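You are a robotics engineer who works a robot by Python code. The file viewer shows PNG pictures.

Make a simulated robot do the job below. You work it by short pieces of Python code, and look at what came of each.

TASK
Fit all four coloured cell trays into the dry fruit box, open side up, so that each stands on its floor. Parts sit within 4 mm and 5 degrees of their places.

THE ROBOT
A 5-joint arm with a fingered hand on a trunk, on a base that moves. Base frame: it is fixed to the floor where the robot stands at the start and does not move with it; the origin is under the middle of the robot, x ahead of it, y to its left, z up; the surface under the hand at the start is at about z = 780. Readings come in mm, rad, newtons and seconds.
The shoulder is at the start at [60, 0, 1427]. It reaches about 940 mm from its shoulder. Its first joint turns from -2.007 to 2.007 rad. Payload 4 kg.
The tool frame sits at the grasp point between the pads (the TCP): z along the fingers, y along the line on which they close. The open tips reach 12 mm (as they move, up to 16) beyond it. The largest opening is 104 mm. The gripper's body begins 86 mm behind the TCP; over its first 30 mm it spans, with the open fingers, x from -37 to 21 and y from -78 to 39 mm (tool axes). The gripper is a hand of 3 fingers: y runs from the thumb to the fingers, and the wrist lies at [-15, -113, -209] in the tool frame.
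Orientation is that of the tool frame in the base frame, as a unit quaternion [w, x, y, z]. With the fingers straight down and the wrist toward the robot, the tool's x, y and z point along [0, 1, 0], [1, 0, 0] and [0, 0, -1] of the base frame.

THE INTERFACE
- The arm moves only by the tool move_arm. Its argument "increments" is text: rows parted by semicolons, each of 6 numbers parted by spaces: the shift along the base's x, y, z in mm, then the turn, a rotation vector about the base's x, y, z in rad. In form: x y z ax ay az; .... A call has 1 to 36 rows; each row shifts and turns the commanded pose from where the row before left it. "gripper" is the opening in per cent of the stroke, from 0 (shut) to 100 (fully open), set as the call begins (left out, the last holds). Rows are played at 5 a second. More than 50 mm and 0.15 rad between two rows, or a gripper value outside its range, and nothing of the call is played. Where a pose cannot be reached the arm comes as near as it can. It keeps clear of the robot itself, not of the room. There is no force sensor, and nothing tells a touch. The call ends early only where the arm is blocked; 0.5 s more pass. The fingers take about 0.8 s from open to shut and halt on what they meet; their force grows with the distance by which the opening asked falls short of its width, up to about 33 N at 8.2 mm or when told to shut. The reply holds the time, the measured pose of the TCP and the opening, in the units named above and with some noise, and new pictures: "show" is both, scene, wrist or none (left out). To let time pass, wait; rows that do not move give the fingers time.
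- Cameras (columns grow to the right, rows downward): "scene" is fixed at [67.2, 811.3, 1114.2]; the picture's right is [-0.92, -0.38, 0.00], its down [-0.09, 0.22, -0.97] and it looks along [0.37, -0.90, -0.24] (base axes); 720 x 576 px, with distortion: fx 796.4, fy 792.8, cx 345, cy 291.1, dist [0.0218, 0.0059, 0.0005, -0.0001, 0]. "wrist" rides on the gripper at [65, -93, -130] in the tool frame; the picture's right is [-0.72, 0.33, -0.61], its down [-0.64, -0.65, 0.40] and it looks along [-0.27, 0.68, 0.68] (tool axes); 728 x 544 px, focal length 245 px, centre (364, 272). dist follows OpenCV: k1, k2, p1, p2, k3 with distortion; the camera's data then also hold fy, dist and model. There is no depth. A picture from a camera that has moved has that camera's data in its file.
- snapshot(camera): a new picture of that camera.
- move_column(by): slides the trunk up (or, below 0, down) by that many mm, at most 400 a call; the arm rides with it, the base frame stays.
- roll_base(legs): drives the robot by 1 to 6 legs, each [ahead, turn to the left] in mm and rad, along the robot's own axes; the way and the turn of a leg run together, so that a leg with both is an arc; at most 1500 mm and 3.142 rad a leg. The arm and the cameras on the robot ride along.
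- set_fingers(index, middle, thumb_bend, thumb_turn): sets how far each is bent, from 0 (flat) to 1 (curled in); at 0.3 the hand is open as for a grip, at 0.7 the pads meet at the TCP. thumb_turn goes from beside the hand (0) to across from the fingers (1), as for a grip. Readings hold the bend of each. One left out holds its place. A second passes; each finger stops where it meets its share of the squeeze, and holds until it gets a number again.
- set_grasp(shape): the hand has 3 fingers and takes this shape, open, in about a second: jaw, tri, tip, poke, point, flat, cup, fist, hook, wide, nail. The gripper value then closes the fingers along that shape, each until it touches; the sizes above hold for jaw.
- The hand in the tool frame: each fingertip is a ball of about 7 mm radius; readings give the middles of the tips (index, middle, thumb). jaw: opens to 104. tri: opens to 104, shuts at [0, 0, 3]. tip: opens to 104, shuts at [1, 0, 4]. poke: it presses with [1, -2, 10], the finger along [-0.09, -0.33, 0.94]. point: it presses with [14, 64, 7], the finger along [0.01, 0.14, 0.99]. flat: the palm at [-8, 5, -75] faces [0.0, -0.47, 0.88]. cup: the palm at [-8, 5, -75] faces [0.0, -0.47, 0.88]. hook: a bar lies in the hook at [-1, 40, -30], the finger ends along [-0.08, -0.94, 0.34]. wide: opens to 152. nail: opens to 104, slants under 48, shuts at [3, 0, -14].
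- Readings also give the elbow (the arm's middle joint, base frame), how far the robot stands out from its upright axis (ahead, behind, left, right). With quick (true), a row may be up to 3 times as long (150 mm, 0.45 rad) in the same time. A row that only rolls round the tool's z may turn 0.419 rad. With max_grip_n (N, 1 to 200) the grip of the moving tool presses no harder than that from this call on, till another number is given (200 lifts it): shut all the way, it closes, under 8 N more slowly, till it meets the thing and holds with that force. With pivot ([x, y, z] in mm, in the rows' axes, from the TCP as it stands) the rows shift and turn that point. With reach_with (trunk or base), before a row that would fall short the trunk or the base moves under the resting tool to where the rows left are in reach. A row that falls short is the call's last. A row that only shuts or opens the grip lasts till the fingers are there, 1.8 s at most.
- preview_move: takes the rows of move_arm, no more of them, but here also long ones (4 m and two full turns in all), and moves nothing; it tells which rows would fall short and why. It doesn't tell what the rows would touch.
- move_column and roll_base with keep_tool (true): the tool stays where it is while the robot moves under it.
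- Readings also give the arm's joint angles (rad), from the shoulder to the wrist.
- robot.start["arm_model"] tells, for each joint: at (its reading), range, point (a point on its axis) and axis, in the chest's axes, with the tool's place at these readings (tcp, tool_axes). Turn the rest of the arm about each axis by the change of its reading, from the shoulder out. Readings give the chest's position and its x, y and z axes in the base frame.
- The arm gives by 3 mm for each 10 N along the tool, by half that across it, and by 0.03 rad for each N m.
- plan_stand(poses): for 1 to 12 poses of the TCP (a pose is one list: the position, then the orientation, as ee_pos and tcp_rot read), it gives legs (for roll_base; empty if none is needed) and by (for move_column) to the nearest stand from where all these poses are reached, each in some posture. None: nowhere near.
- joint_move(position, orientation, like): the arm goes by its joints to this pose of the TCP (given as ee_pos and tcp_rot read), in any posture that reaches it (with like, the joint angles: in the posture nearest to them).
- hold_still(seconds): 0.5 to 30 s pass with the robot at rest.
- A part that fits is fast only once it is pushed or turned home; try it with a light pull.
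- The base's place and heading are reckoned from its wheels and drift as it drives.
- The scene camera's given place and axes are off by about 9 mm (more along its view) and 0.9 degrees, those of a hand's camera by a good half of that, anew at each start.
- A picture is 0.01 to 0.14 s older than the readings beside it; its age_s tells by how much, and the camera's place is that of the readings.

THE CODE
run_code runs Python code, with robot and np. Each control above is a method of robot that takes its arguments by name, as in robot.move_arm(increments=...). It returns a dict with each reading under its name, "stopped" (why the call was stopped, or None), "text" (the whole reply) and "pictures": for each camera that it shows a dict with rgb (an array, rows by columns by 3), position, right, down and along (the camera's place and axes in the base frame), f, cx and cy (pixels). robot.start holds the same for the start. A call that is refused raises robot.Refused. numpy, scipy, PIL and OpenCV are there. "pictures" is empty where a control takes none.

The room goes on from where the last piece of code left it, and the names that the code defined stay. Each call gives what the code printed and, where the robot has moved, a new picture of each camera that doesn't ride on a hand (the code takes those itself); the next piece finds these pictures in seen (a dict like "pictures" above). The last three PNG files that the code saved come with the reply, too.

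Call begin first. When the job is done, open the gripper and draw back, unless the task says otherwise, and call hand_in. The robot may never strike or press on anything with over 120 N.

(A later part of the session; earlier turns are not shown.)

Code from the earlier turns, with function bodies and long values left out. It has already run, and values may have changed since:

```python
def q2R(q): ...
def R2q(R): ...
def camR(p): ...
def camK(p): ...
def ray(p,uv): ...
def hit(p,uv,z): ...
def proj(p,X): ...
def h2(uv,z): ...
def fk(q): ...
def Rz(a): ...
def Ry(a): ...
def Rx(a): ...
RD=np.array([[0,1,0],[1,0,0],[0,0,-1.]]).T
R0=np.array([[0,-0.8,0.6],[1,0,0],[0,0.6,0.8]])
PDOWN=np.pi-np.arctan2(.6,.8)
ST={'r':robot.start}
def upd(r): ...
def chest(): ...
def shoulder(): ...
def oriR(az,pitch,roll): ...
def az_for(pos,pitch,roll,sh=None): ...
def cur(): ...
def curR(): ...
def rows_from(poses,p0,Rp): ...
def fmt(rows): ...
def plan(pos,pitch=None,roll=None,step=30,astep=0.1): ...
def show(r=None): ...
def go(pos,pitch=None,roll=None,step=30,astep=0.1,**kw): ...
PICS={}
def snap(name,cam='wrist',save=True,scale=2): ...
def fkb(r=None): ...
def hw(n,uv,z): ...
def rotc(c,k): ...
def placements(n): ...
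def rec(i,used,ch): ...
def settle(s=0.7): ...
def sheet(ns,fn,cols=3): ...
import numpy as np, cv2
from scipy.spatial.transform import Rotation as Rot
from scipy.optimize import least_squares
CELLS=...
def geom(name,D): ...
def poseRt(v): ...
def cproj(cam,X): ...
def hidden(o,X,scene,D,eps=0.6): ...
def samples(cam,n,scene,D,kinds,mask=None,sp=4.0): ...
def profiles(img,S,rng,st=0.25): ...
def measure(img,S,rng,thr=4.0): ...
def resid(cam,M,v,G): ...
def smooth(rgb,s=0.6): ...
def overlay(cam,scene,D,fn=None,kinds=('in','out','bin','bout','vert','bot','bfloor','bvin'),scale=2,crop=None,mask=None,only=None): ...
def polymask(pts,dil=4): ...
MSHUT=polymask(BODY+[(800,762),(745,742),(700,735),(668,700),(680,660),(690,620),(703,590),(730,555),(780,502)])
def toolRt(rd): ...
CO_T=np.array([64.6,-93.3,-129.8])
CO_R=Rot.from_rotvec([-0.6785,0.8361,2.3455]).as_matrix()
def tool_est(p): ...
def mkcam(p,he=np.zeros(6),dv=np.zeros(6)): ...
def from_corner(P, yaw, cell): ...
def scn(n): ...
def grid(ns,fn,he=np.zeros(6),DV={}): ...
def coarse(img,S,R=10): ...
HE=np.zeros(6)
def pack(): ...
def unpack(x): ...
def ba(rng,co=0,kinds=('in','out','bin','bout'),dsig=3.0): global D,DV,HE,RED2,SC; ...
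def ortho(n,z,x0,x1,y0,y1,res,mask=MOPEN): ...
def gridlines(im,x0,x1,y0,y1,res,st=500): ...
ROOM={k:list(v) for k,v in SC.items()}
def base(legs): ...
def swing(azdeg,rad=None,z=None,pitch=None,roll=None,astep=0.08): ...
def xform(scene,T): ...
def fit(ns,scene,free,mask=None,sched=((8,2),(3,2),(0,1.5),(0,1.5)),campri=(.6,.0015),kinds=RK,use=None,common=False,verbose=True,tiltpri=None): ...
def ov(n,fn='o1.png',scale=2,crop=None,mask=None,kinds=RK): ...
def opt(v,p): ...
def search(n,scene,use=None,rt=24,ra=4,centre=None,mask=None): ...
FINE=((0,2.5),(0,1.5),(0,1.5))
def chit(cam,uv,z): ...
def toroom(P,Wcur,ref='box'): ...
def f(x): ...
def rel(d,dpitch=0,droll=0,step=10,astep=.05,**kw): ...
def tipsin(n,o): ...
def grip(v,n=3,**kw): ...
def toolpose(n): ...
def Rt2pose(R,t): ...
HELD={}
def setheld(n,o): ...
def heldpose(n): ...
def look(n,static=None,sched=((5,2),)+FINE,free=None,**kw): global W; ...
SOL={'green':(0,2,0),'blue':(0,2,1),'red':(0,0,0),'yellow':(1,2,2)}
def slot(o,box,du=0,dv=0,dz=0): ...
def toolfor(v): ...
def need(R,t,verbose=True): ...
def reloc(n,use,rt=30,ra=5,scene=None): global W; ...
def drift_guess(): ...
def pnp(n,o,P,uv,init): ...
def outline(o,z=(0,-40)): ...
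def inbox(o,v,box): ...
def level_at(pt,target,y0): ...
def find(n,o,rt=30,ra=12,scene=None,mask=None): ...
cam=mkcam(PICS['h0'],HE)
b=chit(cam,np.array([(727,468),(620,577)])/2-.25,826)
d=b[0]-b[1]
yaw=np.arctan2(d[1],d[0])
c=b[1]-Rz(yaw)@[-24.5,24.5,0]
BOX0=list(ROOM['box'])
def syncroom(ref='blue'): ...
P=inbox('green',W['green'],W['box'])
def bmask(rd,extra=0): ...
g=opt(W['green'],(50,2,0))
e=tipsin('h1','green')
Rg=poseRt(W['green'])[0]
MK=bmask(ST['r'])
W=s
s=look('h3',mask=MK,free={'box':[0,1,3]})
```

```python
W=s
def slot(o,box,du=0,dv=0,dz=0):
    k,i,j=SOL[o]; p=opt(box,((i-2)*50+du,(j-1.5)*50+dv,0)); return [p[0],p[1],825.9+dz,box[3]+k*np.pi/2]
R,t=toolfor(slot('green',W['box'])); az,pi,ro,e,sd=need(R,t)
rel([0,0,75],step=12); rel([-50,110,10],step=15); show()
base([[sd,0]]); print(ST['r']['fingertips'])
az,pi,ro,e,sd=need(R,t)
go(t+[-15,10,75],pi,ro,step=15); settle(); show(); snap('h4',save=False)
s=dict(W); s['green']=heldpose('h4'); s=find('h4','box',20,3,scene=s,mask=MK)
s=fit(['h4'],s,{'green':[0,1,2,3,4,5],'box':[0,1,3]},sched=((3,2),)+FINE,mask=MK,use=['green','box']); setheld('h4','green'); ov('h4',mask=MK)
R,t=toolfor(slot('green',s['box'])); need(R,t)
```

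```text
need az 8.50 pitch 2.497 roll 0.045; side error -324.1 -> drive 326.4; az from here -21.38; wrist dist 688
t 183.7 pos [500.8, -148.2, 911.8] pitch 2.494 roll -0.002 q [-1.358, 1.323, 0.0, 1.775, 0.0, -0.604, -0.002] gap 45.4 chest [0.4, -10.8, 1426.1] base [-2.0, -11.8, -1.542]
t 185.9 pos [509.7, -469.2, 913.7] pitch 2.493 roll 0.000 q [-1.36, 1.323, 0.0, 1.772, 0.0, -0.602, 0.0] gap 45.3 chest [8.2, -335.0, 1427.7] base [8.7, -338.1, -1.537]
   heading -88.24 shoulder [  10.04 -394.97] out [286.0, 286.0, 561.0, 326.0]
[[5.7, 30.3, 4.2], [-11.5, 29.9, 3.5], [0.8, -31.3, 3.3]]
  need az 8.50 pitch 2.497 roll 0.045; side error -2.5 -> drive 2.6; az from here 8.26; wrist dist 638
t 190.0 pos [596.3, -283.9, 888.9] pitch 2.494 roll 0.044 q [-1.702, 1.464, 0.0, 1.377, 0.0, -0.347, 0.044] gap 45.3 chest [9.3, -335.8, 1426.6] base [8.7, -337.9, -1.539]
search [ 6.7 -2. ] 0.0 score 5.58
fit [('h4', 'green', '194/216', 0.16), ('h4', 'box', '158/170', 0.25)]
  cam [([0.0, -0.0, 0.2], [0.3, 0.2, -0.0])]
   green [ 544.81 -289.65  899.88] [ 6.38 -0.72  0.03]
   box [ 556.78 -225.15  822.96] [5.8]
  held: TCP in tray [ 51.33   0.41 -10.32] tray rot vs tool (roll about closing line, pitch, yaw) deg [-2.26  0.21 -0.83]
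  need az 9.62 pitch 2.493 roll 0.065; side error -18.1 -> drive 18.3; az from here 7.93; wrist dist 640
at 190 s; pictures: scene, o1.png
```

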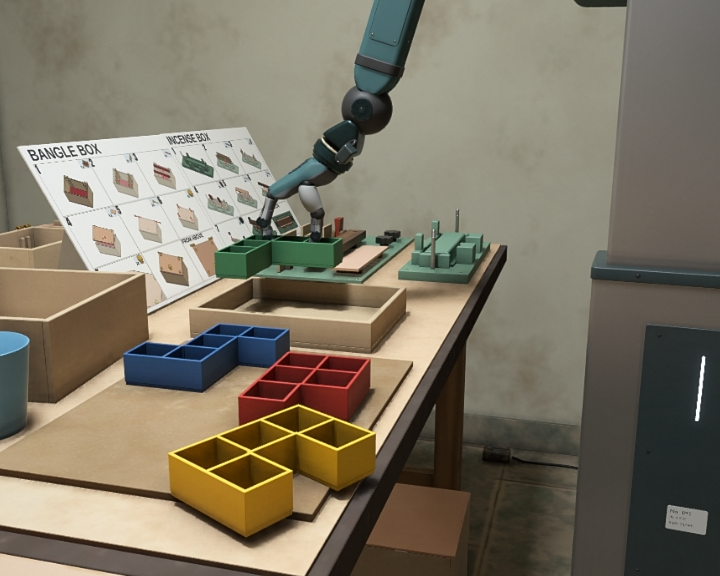

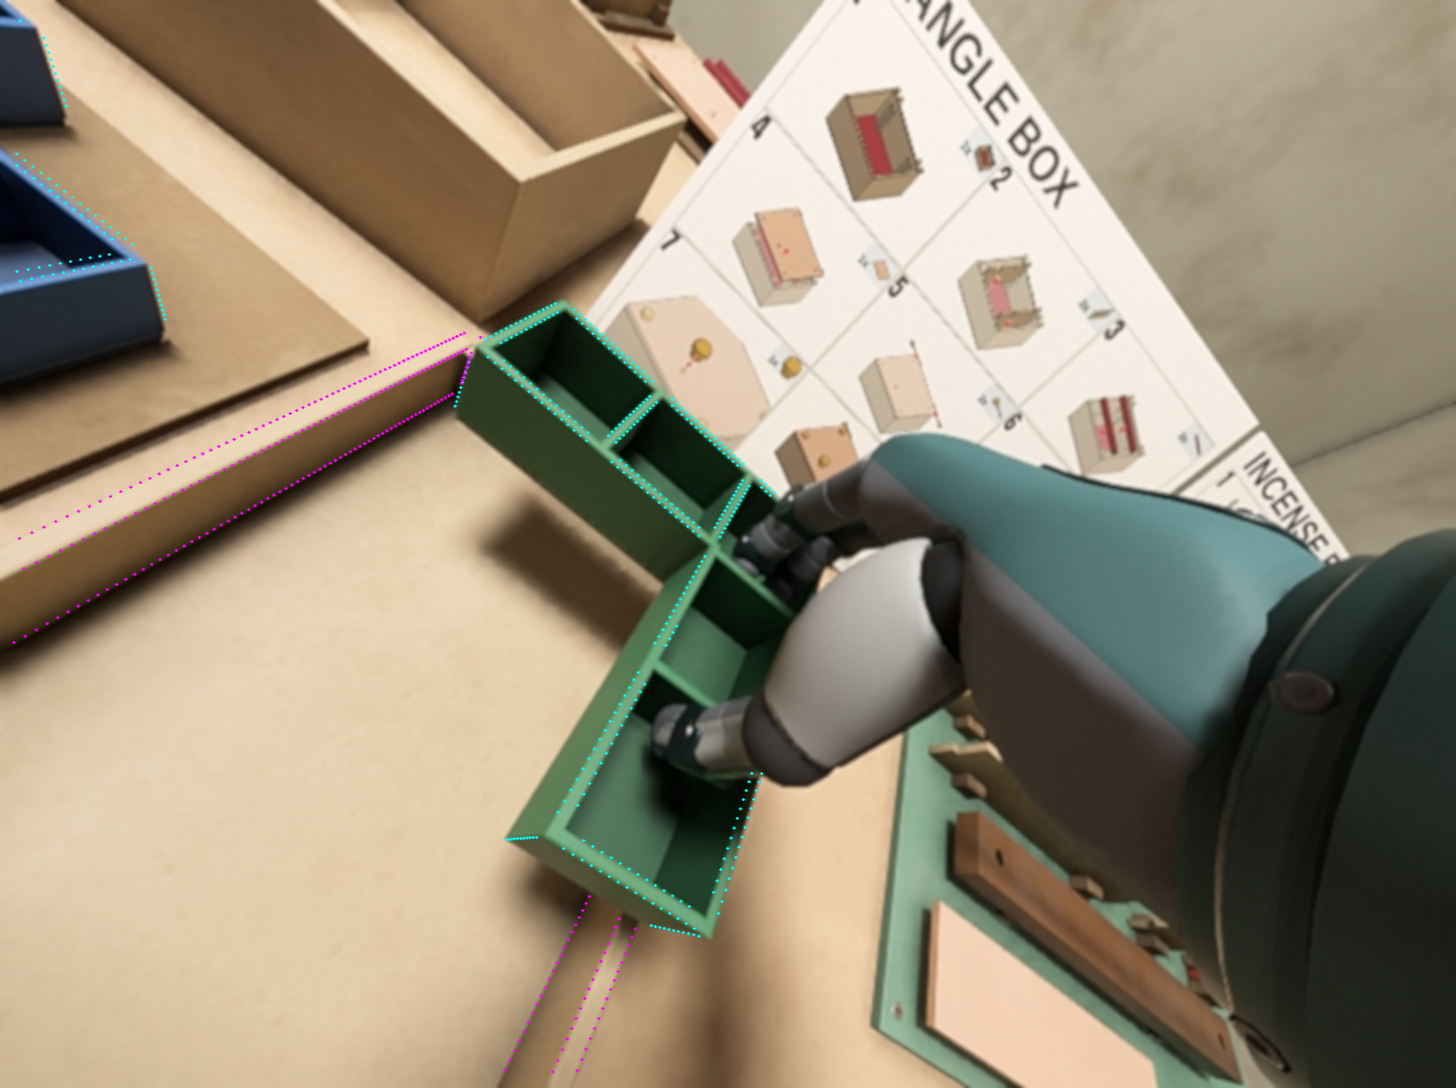

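```python
W=s
def solve(v,pt=None):
    """tool pos, pitch, roll that give the held tray the place and yaw of v and no pitch; the side tilt is what is left"""
    pt=np.array(-HELD['R'].T@HELD['t'] if pt is None else pt,float); Ro,to=poseRt(v); tgt=Ro@pt+to
    def f(x):
        R=oriR(az_for(x[:3],x[3],x[4]),x[3],x[4]); Rh=R@HELD['R']; th=R@HELD['t']+x[:3]
        e=Rot.from_matrix(Rh@Ro.T).as_rotvec(); a=az_for(x[:3],x[3],x[4]); lat=np.array([-np.sin(a),np.cos(a),0])
        return np.r_[Rh@pt+th-tgt,100*e[2],100*e@lat],e
    p0,pi0,ro0=cur(); res=least_squares(lambda x:f(x)[0],np.r_[tgt,pi0,ro0],x_scale=[1,1,1,.01,.01]); e=f(res.x)[1]
    print('  solve: tcp',res.x[:3],'pitch %.3f roll %.3f'%tuple(res.x[3:]),'tilt left',np.degrees(e[:2])); return res.x
def servo(n,v,step=5,zonly=None):
    """relative move from the pose seen in picture n to the tray pose v"""
    x=solve(v); R,t=toolpose(n); az,pi,ro=Rot.from_matrix(R@R0.T).as_euler('ZYZ')
    d=x[:3]-t; print('  servo',d,'dpitch %.4f droll %.4f'%(x[3]-pi,x[4]-ro))
    rel(d,x[3]-pi,x[4]-ro,step=step,astep=.02); settle()
def report(s,o):
    v=s[o]; Rb,tb=poseRt(s['box']); Ro,to=poseRt(v); n=slot(o,s['box']); Rn,tn=poseRt(n); c=np.r_[np.mean(CELLS[o],0)*50,0]
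    d=Rb.T@(Ro@c+to-(Rn@c+tn)); e=Rb.T@Rot.from_matrix(Ro@Rn.T).as_rotvec(); P=inbox(o,v,s['box'])
    print(f'  {o} off its place (u,v,z)',d,'tilt u,v / yaw deg',np.degrees(e),'extent',P.min(0),P.max(0)); return d,e
servo('h4',slot('green',W['box'],-7,7,48),step=8); s=look('h5',mask=MK,free={'box':[0,1,3]},use=['green','box']); W=s; d,e=report(s,'green')
if d[0]<-3 and d[1]>3:
    servo('h5',slot('green',W['box'],-7,7,8),step=6); s=look('h6',mask=MK,free={'box':[0,1,3]},use=['green','box']); W=s; report(s,'green'); ov('h6',mask=MK)
```

```text
solve: tcp [ 607.71 -287.91  863.58] pitch 2.493 roll 0.045 tilt left [-0.7  -0.11]
  servo [ 11.94  -4.23 -25.88] dpitch -0.0026 droll -0.0001
fit [('h5', 'green', '197/216', 0.18), ('h5', 'box', '139/157', 0.29)]
  cam [([-0.0, -0.0, -0.2], [0.2, 0.0, -0.0])]
   green [ 556.17 -295.3   872.83] [ 5.82 -1.11 -0.01]
   box [ 558.31 -225.53  822.96] [5.92]
  held: TCP in tray [ 51.29   0.46 -10.35] tray rot vs tool (roll about closing line, pitch, yaw) deg [-2.5   0.2  -0.89]
  green off its place (u,v,z) [-9.27  5.69 46.22] tilt u,v / yaw deg [-1.11  0.1  -0.1 ] extent [-33.94 -94.67   7.25] [115.4   55.17  50.38]
  solve: tcp [ 609.33 -288.14  823.55] pitch 2.493 roll 0.040 tilt left [-1.1  -0.17]
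  servo [  2.18   1.7  -38.83] dpitch -0.0027 droll -0.0005
fit [('h6', 'green', '189/216', 0.17), ('h6', 'box', '151/167', 0.37)]
  cam [([-0.0, -0.0, -0.4], [-0.2, 0.1, 0.0])]
   green [ 558.05 -292.87  833.37] [ 5.98 -1.73 -0.23]
   box [ 549.71 -226.23  822.96] [5.75]
  held: TCP in tray [ 51.67   0.44 -10.43] tray rot vs tool (roll about closing line, pitch, yaw) deg [-3.22  0.03 -0.8 ]
  green off its place (u,v,z) [1.5  8.12 6.61] tilt u,v / yaw deg [-1.75 -0.05  0.23] extent [-22.98 -92.95 -33.31] [126.25  57.8   11.26]
at 194 s; pictures: scene, o1.png
```

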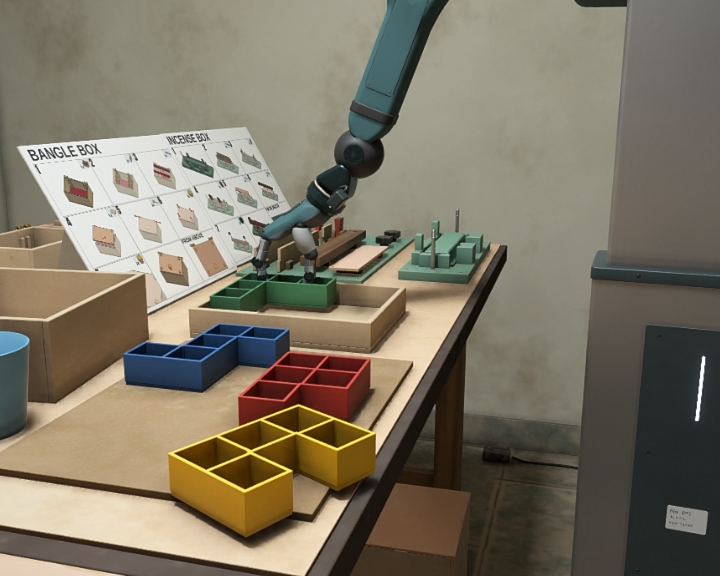

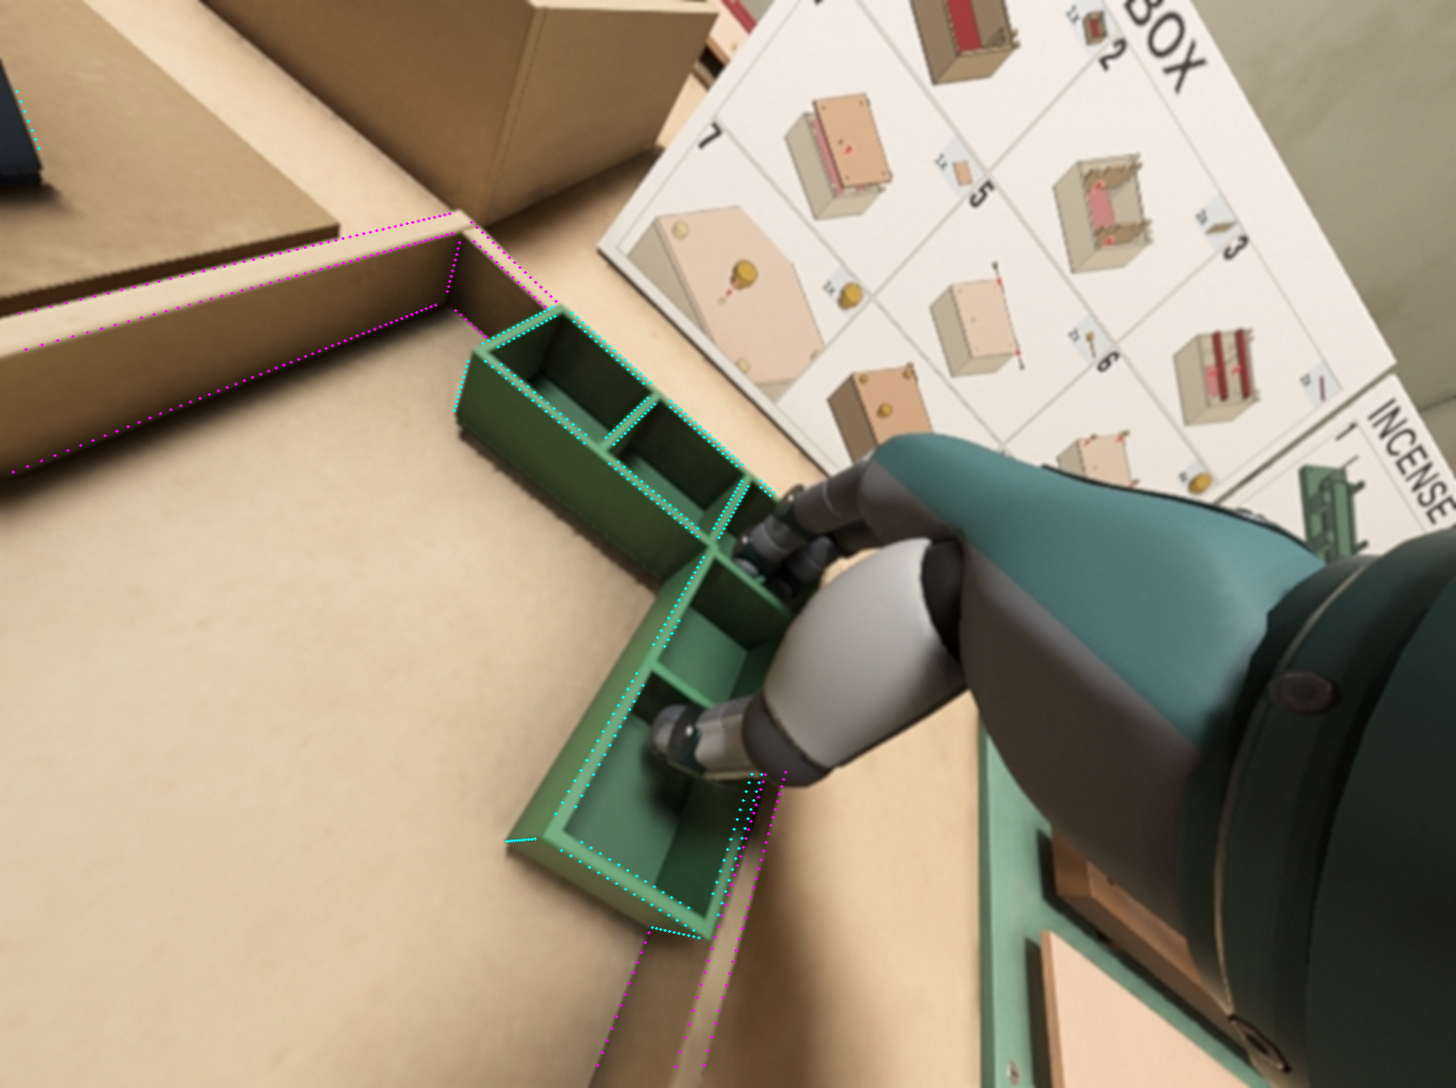

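```python
def scenefit(n,free,use=None,scene=None,sched=((3,2),)+FINE):
    snap(n,cam='scene',save=False); s=dict(scene or ROOM)
    return fit([n],s,free,sched=sched,use=use,kinds=('in','out','bin','bout','vert','bvin','bvout','bfloor'))
Rb,tb=poseRt(W['box']); Rr,tr=poseRt(ROOM['box']); Ro,to=poseRt(W['green'])
s0=dict(ROOM); s0['green']=Rt2pose(Rr@Rb.T@Ro,Rr@Rb.T@(to-tb)+tr)
s=scenefit('sc2',{'box':[0,1,3],'green':[0,1,2,3,4,5]},scene=s0); print(np.array(ROOM['box'])); report(s,'green'); ov('sc2',scale=5,crop=(170,230,430,370))
```

```text
fit [('sc2', 'green', '278/287', 0.42), ('sc2', 'blue', '317/317', 0.31), ('sc2', 'red', '285/297', 0.19), ('sc2', 'yellow', '324/324', 0.22), ('sc2', 'box', '260/285', 0.34)]
  cam [([-0.0, -0.0, 0.0], [-0.0, 0.0, -0.0])]
   box [ 549.58 -229.57  822.96] [5.]
   green [ 560.76 -304.56  832.87] [ 5.47 -1.41  0.49]
[ 549.64 -229.27  822.96    0.09]
  green off its place (u,v,z) [ 4.35 -0.12  5.5 ] tilt u,v / yaw deg [-1.36  0.62  0.47] extent [ -20.52 -101.31  -34.38] [129.29  49.78  10.75]
at 194 s; pictures: o1.png
```

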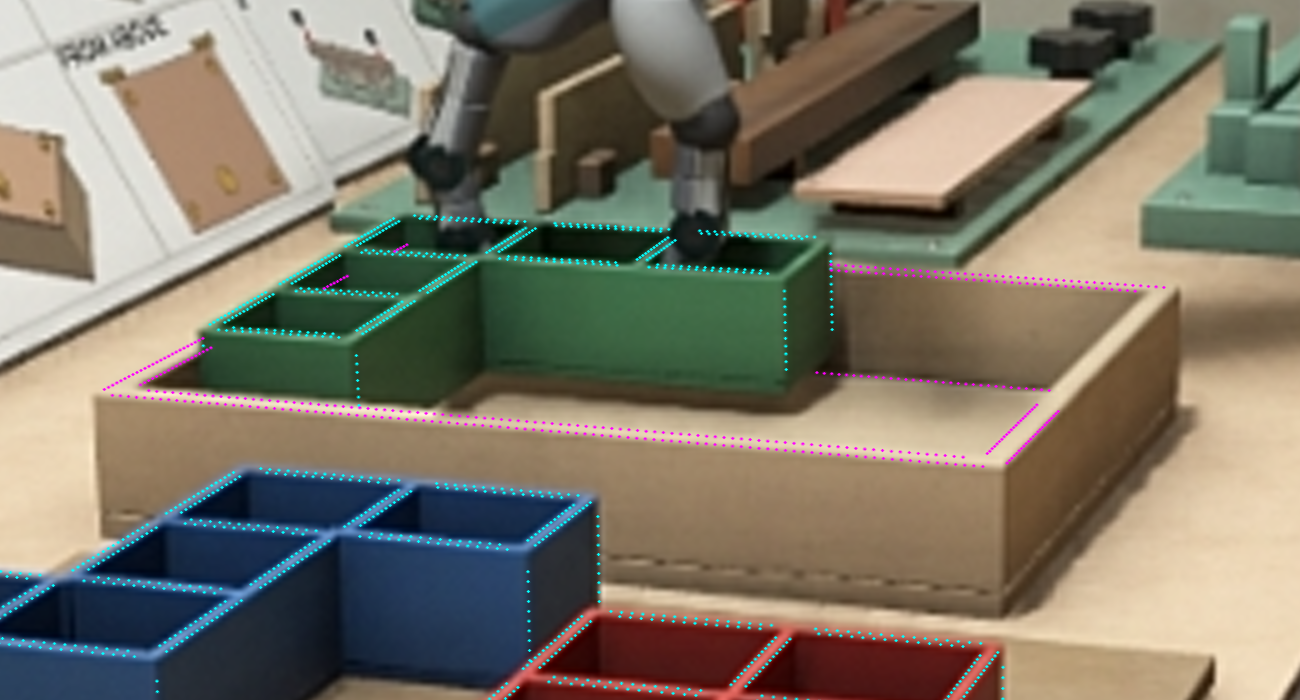

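```python
Rb=poseRt(W['box'])[0]
rel(Rb@[-1.5,-6.5,-3],step=2.5); settle(); s=look('h7',mask=MK,free={'box':[0,1,3]},use=['green','box']); W=s; d,e=report(s,'green')
rel(Rb@[0.3-d[0],-0.4-d[1],-d[2]-0.8],step=1.5); settle(); s=look('h8',mask=MK,free={'box':[0,1,3]},use=['green','box']); W=s; d,e=report(s,'green'); ov('h8',mask=MK); print(ST['r']['fingertips'])
```

```text
fit [('h7', 'green', '184/216', 0.14), ('h7', 'box', '148/181', 0.3)]
  cam [([-0.0, -0.0, -0.5], [-0.2, 0.0, 0.0])]
   green [ 556.91 -298.39  830.39] [ 5.45 -1.96 -0.07]
   box [ 549.42 -225.67  822.96] [5.69]
  held: TCP in tray [ 51.58   0.42 -10.57] tray rot vs tool (roll about closing line, pitch, yaw) deg [-3.37  0.17 -0.75]
  green off its place (u,v,z) [0.37 1.59 3.32] tilt u,v / yaw deg [-1.95  0.12 -0.23] extent [-24.44 -99.47 -37.06] [125.25  51.01   8.31]
fit [('h8', 'green', '187/215', 0.14), ('h8', 'box', '156/185', 0.27)]
  cam [([-0.0, 0.0, -0.8], [-0.3, -0.1, 0.0])]
   green [ 557.04 -300.38  826.92] [ 5.49 -0.64 -0.14]
   box [ 549.53 -225.95  822.96] [5.85]
  held: TCP in tray [ 51.55   0.51 -10.58] tray rot vs tool (roll about closing line, pitch, yaw) deg [-1.97  0.05 -0.75]
  green off its place (u,v,z) [ 0.06 -0.25  0.77] tilt u,v / yaw deg [-0.65 -0.08 -0.36] extent [ -24.77 -100.54  -37.36] [125.2   49.21   4.4 ]
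[[6.4, 28.7, 3.3], [-9.8, 30.3, 4.0], [1.3, -33.1, 2.4]]
at 198 s; pictures: scene, o1.png
```

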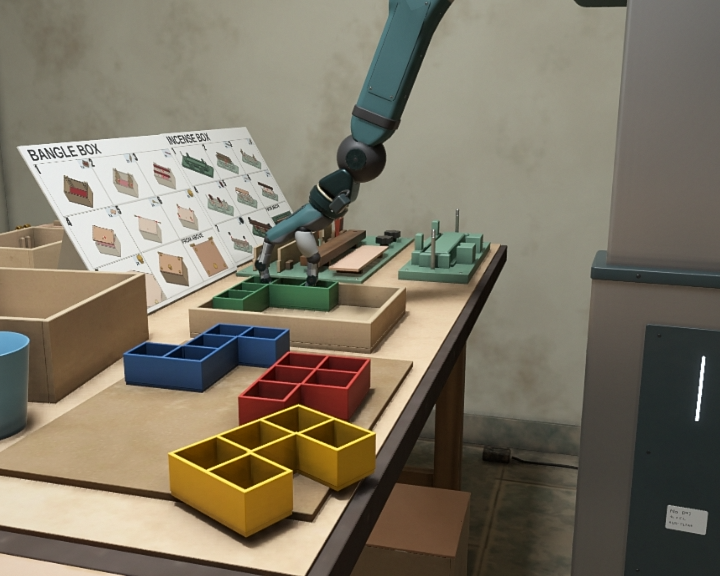

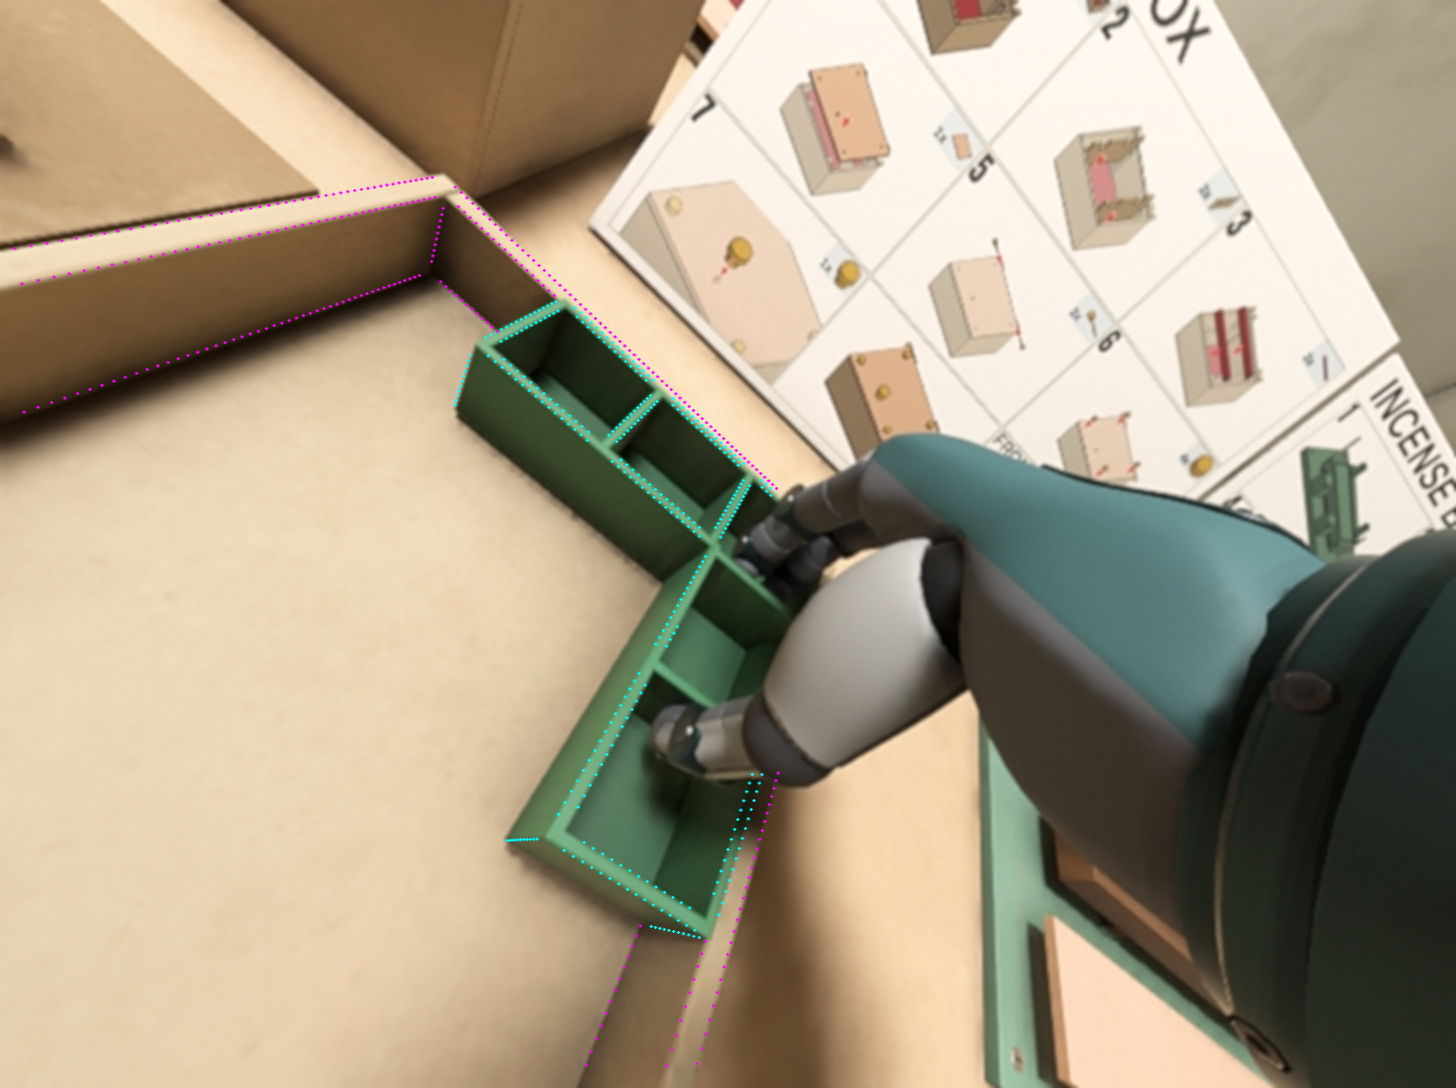

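```python
rel([0,0,-1],step=1); settle()
grip(56); grip(63); settle(); print(ST['r']['fingertips']); HELD['o']=None
rel([0,0,35],step=6); rel([0,0,40],step=15)
go((520,-280,950),np.pi-0.1,0,gripper=20); settle(); show(); snap('h9',save=False)
W['green']=slot('green',W['box'])
W['blue'],W['red'],W['yellow']=[Rt2pose(poseRt(W['box'])[0]@poseRt(ROOM['box'])[0].T@poseRt(ROOM[o])[0],poseRt(W['box'])[0]@poseRt(ROOM['box'])[0].T@(np.array(ROOM[o][:3])-ROOM['box'][:3])+W['box'][:3])[:4] for o in('blue','red','yellow')]
W=fit(['h9'],W,{'green':[0,1,2,3],'box':[0,1,3],'blue':[0,1,3]},sched=((3,2),)+FINE,use=['green','box','blue']); report(W,'green'); ov('h9'); syncroom()
```

```text
[[5.9, 38.5, 4.2], [-10.3, 38.4, 4.2], [-0.6, -39.9, 2.6]]
t 207.8 pos [517.9, -279.8, 950.9] pitch 3.035 roll 0.007 q [-1.737, 1.283, 0.0, 1.384, 0.0, 0.368, 0.007] gap 19.4 chest [9.2, -335.8, 1426.6] base [8.7, -337.9, -1.539]
fit [('h9', 'green', '160/186', 0.21), ('h9', 'box', '423/455', 0.18), ('h9', 'blue', '214/214', 0.24)]
  cam [([0.0, -0.0, -0.0], [-0.5, 0.2, 0.0])]
   green [ 556.52 -301.21  825.78] [5.34]
   box [ 549.44 -226.46  822.96] [5.94]
   blue [510.1  -30.92 825.87] [6.09]
  green off its place (u,v,z) [-0.38 -0.8  -0.12] tilt u,v / yaw deg [ 0.   0.  -0.6] extent [ -25.44 -100.87  -37.18] [125.1   48.63   2.82]
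box in room [ 550.11 -229.24] 5.3 moved [28.4  23.09] -14.4
at 208 s; pictures: scene, o1.png
```

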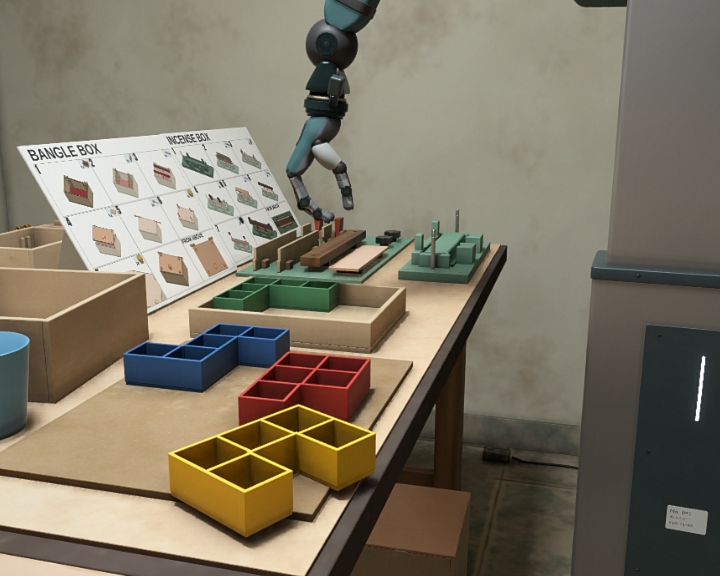

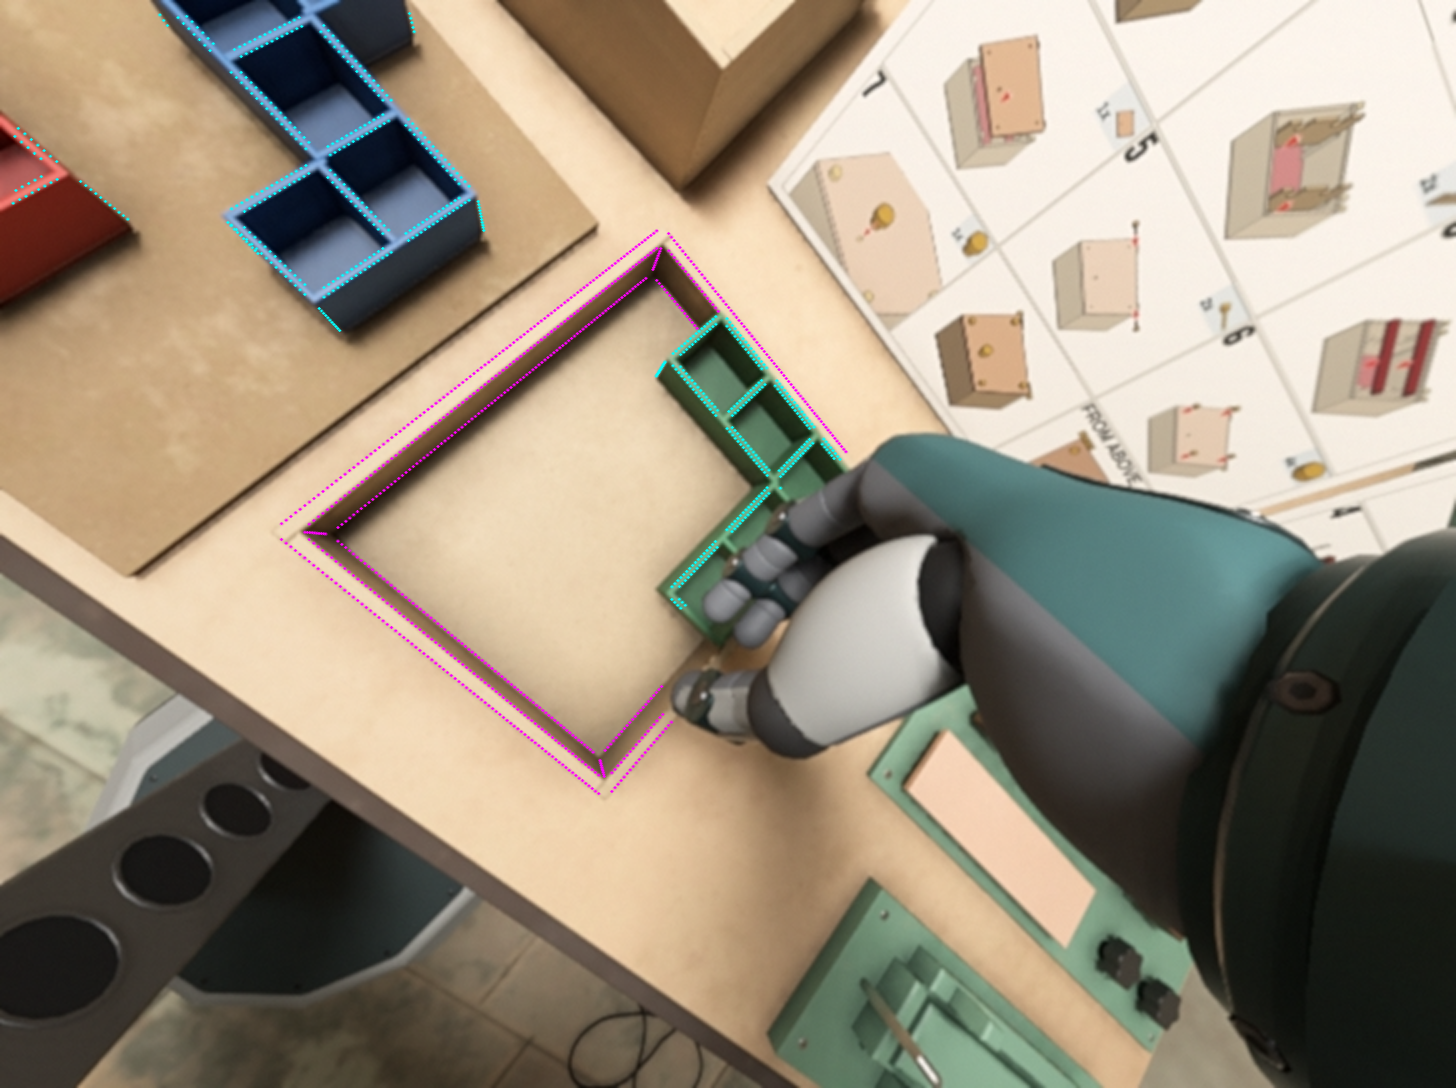

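```python
def grasp_pose(v,pt,k=0):
    Ro,to=poseRt(v); return Ro@Rz(k*np.pi/2)@RD, Ro@np.array(pt,float)+to
R,t=grasp_pose(W['blue'],(50,52,-11)); az,pi,ro,e,sd=need(R,t)
go((470,-330,960),np.pi-0.1,0)
base([[sd,0]])
go((490,-30,950),np.pi-0.1,0); settle(); snap('b0',save=False)
reloc('b0',['blue','red','box','green'],rt=16,ra=2)
W=fit(['b0'],W,{'blue':[0,1,3],'red':[0,1,3]},sched=((3,2),)+FINE); ov('b0')
R,t=grasp_pose(W['blue'],(50,52,-11)); az,pi,ro,e,sd=need(R,t)
```

```text
need az 6.09 pitch 2.498 roll 0.000; side error 346.8 -> drive -347.8; az from here 36.57; wrist dist 710
t 211.1 pos [460.8, 15.9, 960.8] pitch 3.042 roll -0.002 q [-1.649, 1.176, 0.0, 1.637, 0.0, 0.229, -0.002] gap 19.4 chest [-1.6, 9.1, 1426.0] base [-1.6, 10.3, -1.54]
   heading -88.33 shoulder [  0.15 -50.87] out [286.0, 286.0, 547.0, 326.0]
search [1.23 0.05] 0.1 score 6.44
fit [('b0', 'blue', '247/260', 0.15), ('b0', 'red', '284/284', 0.22), ('b0', 'box', '239/247', 0.22), ('b0', 'green', '56/57', 0.52)]
  common [ 0.17 -0.31] 0.04
  cam [([0.0, -0.0, -0.2], [-0.4, -0.0, 0.0])]
  room: base [ 0.68 15.53] heading -89.1 shoulder [  1.57 -44.47]
fit [('b0', 'green', '56/57', 0.46), ('b0', 'blue', '247/260', 0.13), ('b0', 'red', '284/284', 0.21), ('b0', 'yellow', '40/40', 0.21), ('b0', 'box', '238/247', 0.18)]
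  cam [([0.0, -0.1, -0.1], [-0.1, -0.1, 0.4])]
   blue [511.81 -30.92 825.87] [6.19]
   red [372.89  41.29 825.87] [7.29]
  need az 6.19 pitch 2.498 roll -0.000; side error 0.5 -> drive -0.5; az from here 6.24; wrist dist 601
at 213 s; pictures: scene, o1.png
```

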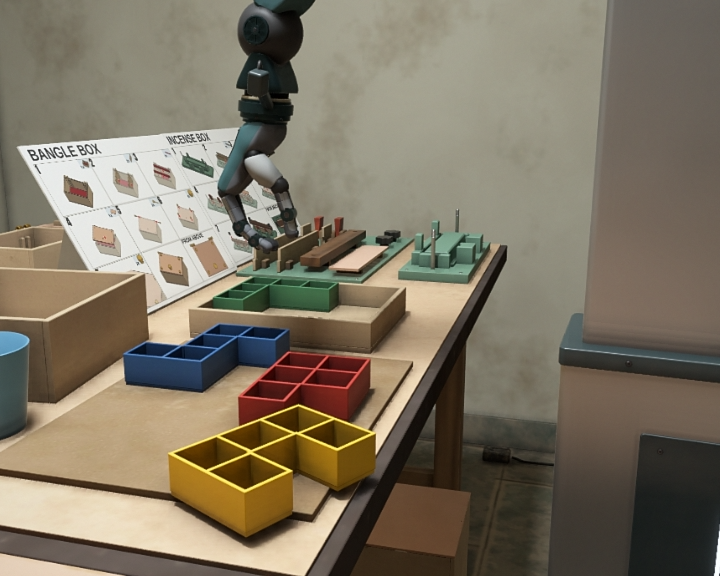

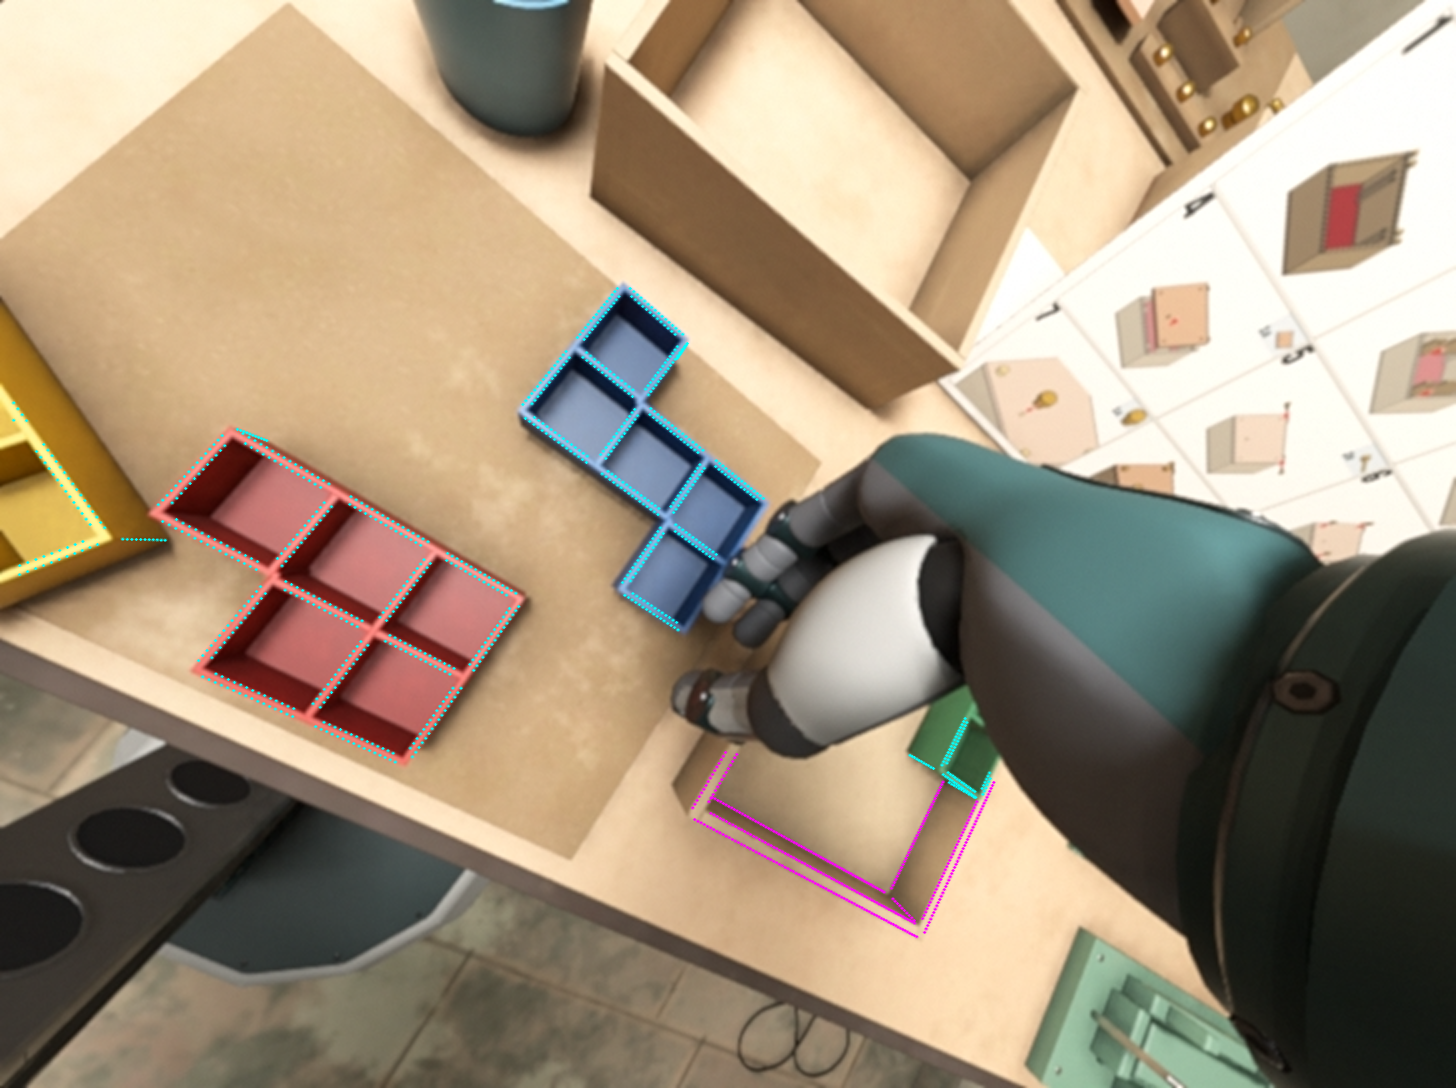

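```python
def hover(o,pt,tag,opening=63,k=0,pitch=PDOWN,roll=0):
    global W,MK
    g=opt(W[o],(pt[0],pt[1],0))
    go(g+[0,0,75],pitch,roll,gripper=opening); go(g+[0,0,28],pitch,roll,step=12); settle(); show(); snap(tag,save=False); MK=bmask(ST['r'])
    W=fit([tag],W,{o:[0,1,3]},sched=((3,2),)+FINE,mask=MK); return tipsin(tag,o)
def take(o,pt,e,tag,force=18,lift=15):
    global W,MK
    rel(poseRt(W[o])[0]@(np.array(pt,float)-e),step=7); settle()
    grip(0,max_grip_n=force); settle(); show(); print(ST['r']['fingertips'],ST['r']['bend']); snap(tag+'a',save=False); MK=bmask(ST['r'])
    s=fit([tag+'a'],W,{o:[0,1,3]},sched=((5,2),)+FINE,mask=MK); setheld(tag+'a',o)
    rel([0,0,lift],step=4); settle(); s=look(tag+'b',mask=MK); print(ST['r']['fingertips']); ov(tag+'b',mask=MK); W=s
e=hover('blue',(50,51),'b1',opening=62)
if np.abs(e[:2]-[50,51]).max()<3: take('blue',(50.5,51,-11),e,'b2')
```

```text
t 217.2 pos [554.4, 24.8, 856.1] pitch 2.496 roll 0.005 q [-1.648, 1.522, 0.0, 1.426, 0.0, -0.452, 0.005] gap 65.7 chest [-1.6, 10.2, 1425.5] base [-1.6, 10.2, -1.54]
fit [('b1', 'green', '171/171', 0.4), ('b1', 'blue', '212/231', 0.17), ('b1', 'red', '38/59', 0.58), ('b1', 'box', '88/96', 0.22)]
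  cam [([0.6, 0.0, -0.0], [-0.5, -0.1, 0.3])]
   blue [511.72 -31.18 825.87] [6.22]
TCP in blue [48.12 49.75 30.1 ] tips [[87.1, 55.7, 26.0], [87.7, 38.7, 25.5], [8.3, 50.1, 27.9]] rot err deg [ 0.17  0.03 -0.41]
t 221.7 pos [559.2, 26.7, 815.6] pitch 2.494 roll 0.009 q [-1.651, 1.651, 0.0, 1.267, 0.0, -0.424, 0.009] gap 40.6 chest [-1.5, 10.2, 1425.5] base [-1.6, 10.2, -1.54]
[[4.6, 25.6, 4.2], [-10.7, 26.6, 4.3], [-0.4, -32.4, 3.1]] [0.55, 0.55, 0.55, 1.0]
fit [('b2a', 'green', '41/41', 0.36), ('b2a', 'blue', '198/226', 0.17), ('b2a', 'red', '14/40', 0.29), ('b2a', 'box', '50/54', 0.29)]
  cam [([-1.0, -0.3, -0.4], [-0.4, 0.1, 1.0])]
   blue [510.62 -30.67 825.87] [5.6]
  held: TCP in tray [ 52.54  51.96 -10.73] tray rot vs tool (roll about closing line, pitch, yaw) deg [-0.27  0.07 -0.35]
fit [('b2b', 'green', '73/73', 0.33), ('b2b', 'blue', '207/227', 0.21), ('b2b', 'red', '20/46', 0.43), ('b2b', 'box', '65/71', 0.28)]
  cam [([-1.0, -0.2, 0.2], [0.2, 0.3, 1.0])]
   blue [509.97 -30.09 840.99] [5.62 0.56 0.02]
  held: TCP in tray [ 52.65  51.93 -11.03] tray rot vs tool (roll about closing line, pitch, yaw) deg [ 0.26 -0.04 -0.33]
[[4.6, 25.6, 4.2], [-10.7, 26.6, 4.3], [-0.4, -32.4, 3.1]]
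at 224 s; pictures: scene, o1.png
```

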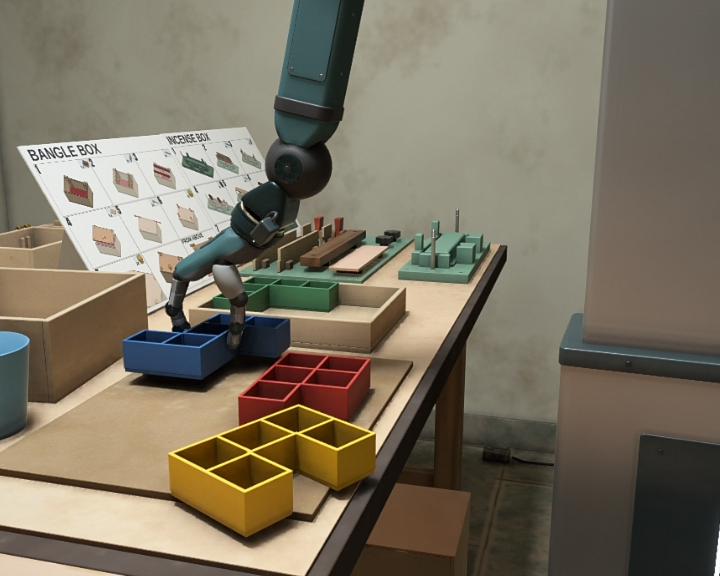

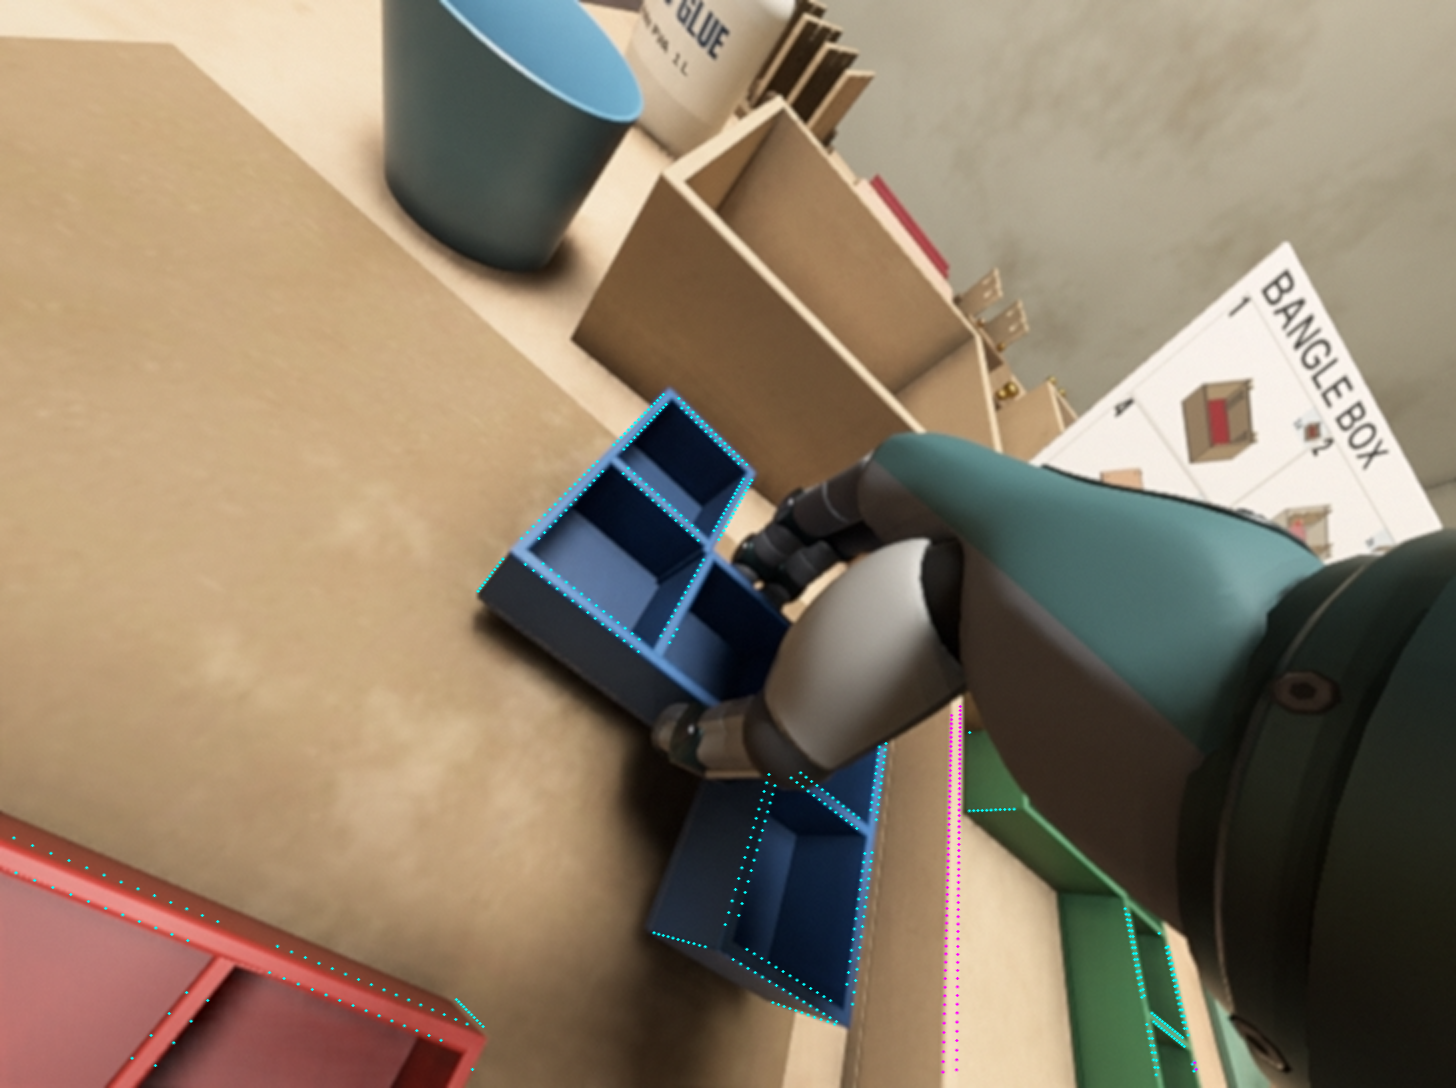

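```python
R,t=toolfor(slot('blue',W['box'],-56)); az,pi,ro,e,sd=need(R,t)
rel([0,0,65],step=12); rel([-60,0,10],step=15)
base([[sd,0]]); print(ST['r']['fingertips'])
go(t+[-40,0,85],pi,ro,step=15); settle(); show(); snap('b3',save=False)
s=dict(W); s['blue']=heldpose('b3'); W=s
reloc('b3',['box','green'],rt=12,ra=1.5)
s=look('b3',mask=MK,use=['blue','green','box']); ov('b3',mask=MK); W=s; report(W,'blue')
R,t=toolfor(slot('blue',W['box'],-56)); az,pi,ro,e,sd=need(R,t)
```

```text
need az 6.07 pitch 2.499 roll -0.007; side error -222.0 -> drive 222.6; az from here -16.93; wrist dist 617
t 227.9 pos [505.1, -198.9, 903.2] pitch 2.496 roll 0.016 q [-1.667, 1.346, 0.0, 1.756, 0.0, -0.606, 0.016] gap 39.3 chest [5.8, -217.0, 1426.1] base [4.5, -216.7, -1.546]
   heading -88.37 shoulder [   7.5  -276.98] out [286.0, 286.0, 564.0, 326.0]
[[5.7, 26.1, 4.0], [-10.6, 25.9, 4.2], [0.1, -31.6, 3.1]]
t 229.4 pos [505.8, -198.8, 900.5] pitch 2.497 roll -0.016 q [-1.665, 1.356, 0.0, 1.745, 0.0, -0.604, -0.016] gap 39.3 chest [6.0, -215.5, 1426.9] base [4.5, -216.7, -1.546]
search [ 0. -2.] 0.0 score 6.04
fit [('b3', 'box', '159/170', 0.17)]
  common [-0.19  0.14] -0.05
  cam [([0.0, -0.0, 0.1], [-0.2, 0.0, 0.0])]
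  room: base [   5.32 -208.82] heading -89.2 shoulder [   6.2  -268.82]
fit [('b3', 'blue', '208/227', 0.17), ('b3', 'box', '157/169', 0.18)]
  cam [([-0.0, 0.0, 0.1], [-0.2, 0.0, -0.0])]
   blue [ 459.94 -256.54  912.51] [ 7.61 -1.2   0.34]
  held: TCP in tray [ 53.02  51.88 -10.79] tray rot vs tool (roll about closing line, pitch, yaw) deg [-0.57  0.42 -0.12]
  blue off its place (u,v,z) [-94.93   8.04  85.18] tilt u,v / yaw deg [-1.15  0.48  1.58] extent [-119.02  -44.28   46.  ] [ 28.83 109.55  90.25]
  need az 6.90 pitch 2.491 roll 0.016; side error -7.3 -> drive 7.4; az from here 6.12; wrist dist 588
at 229 s; pictures: scene, o1.png
```

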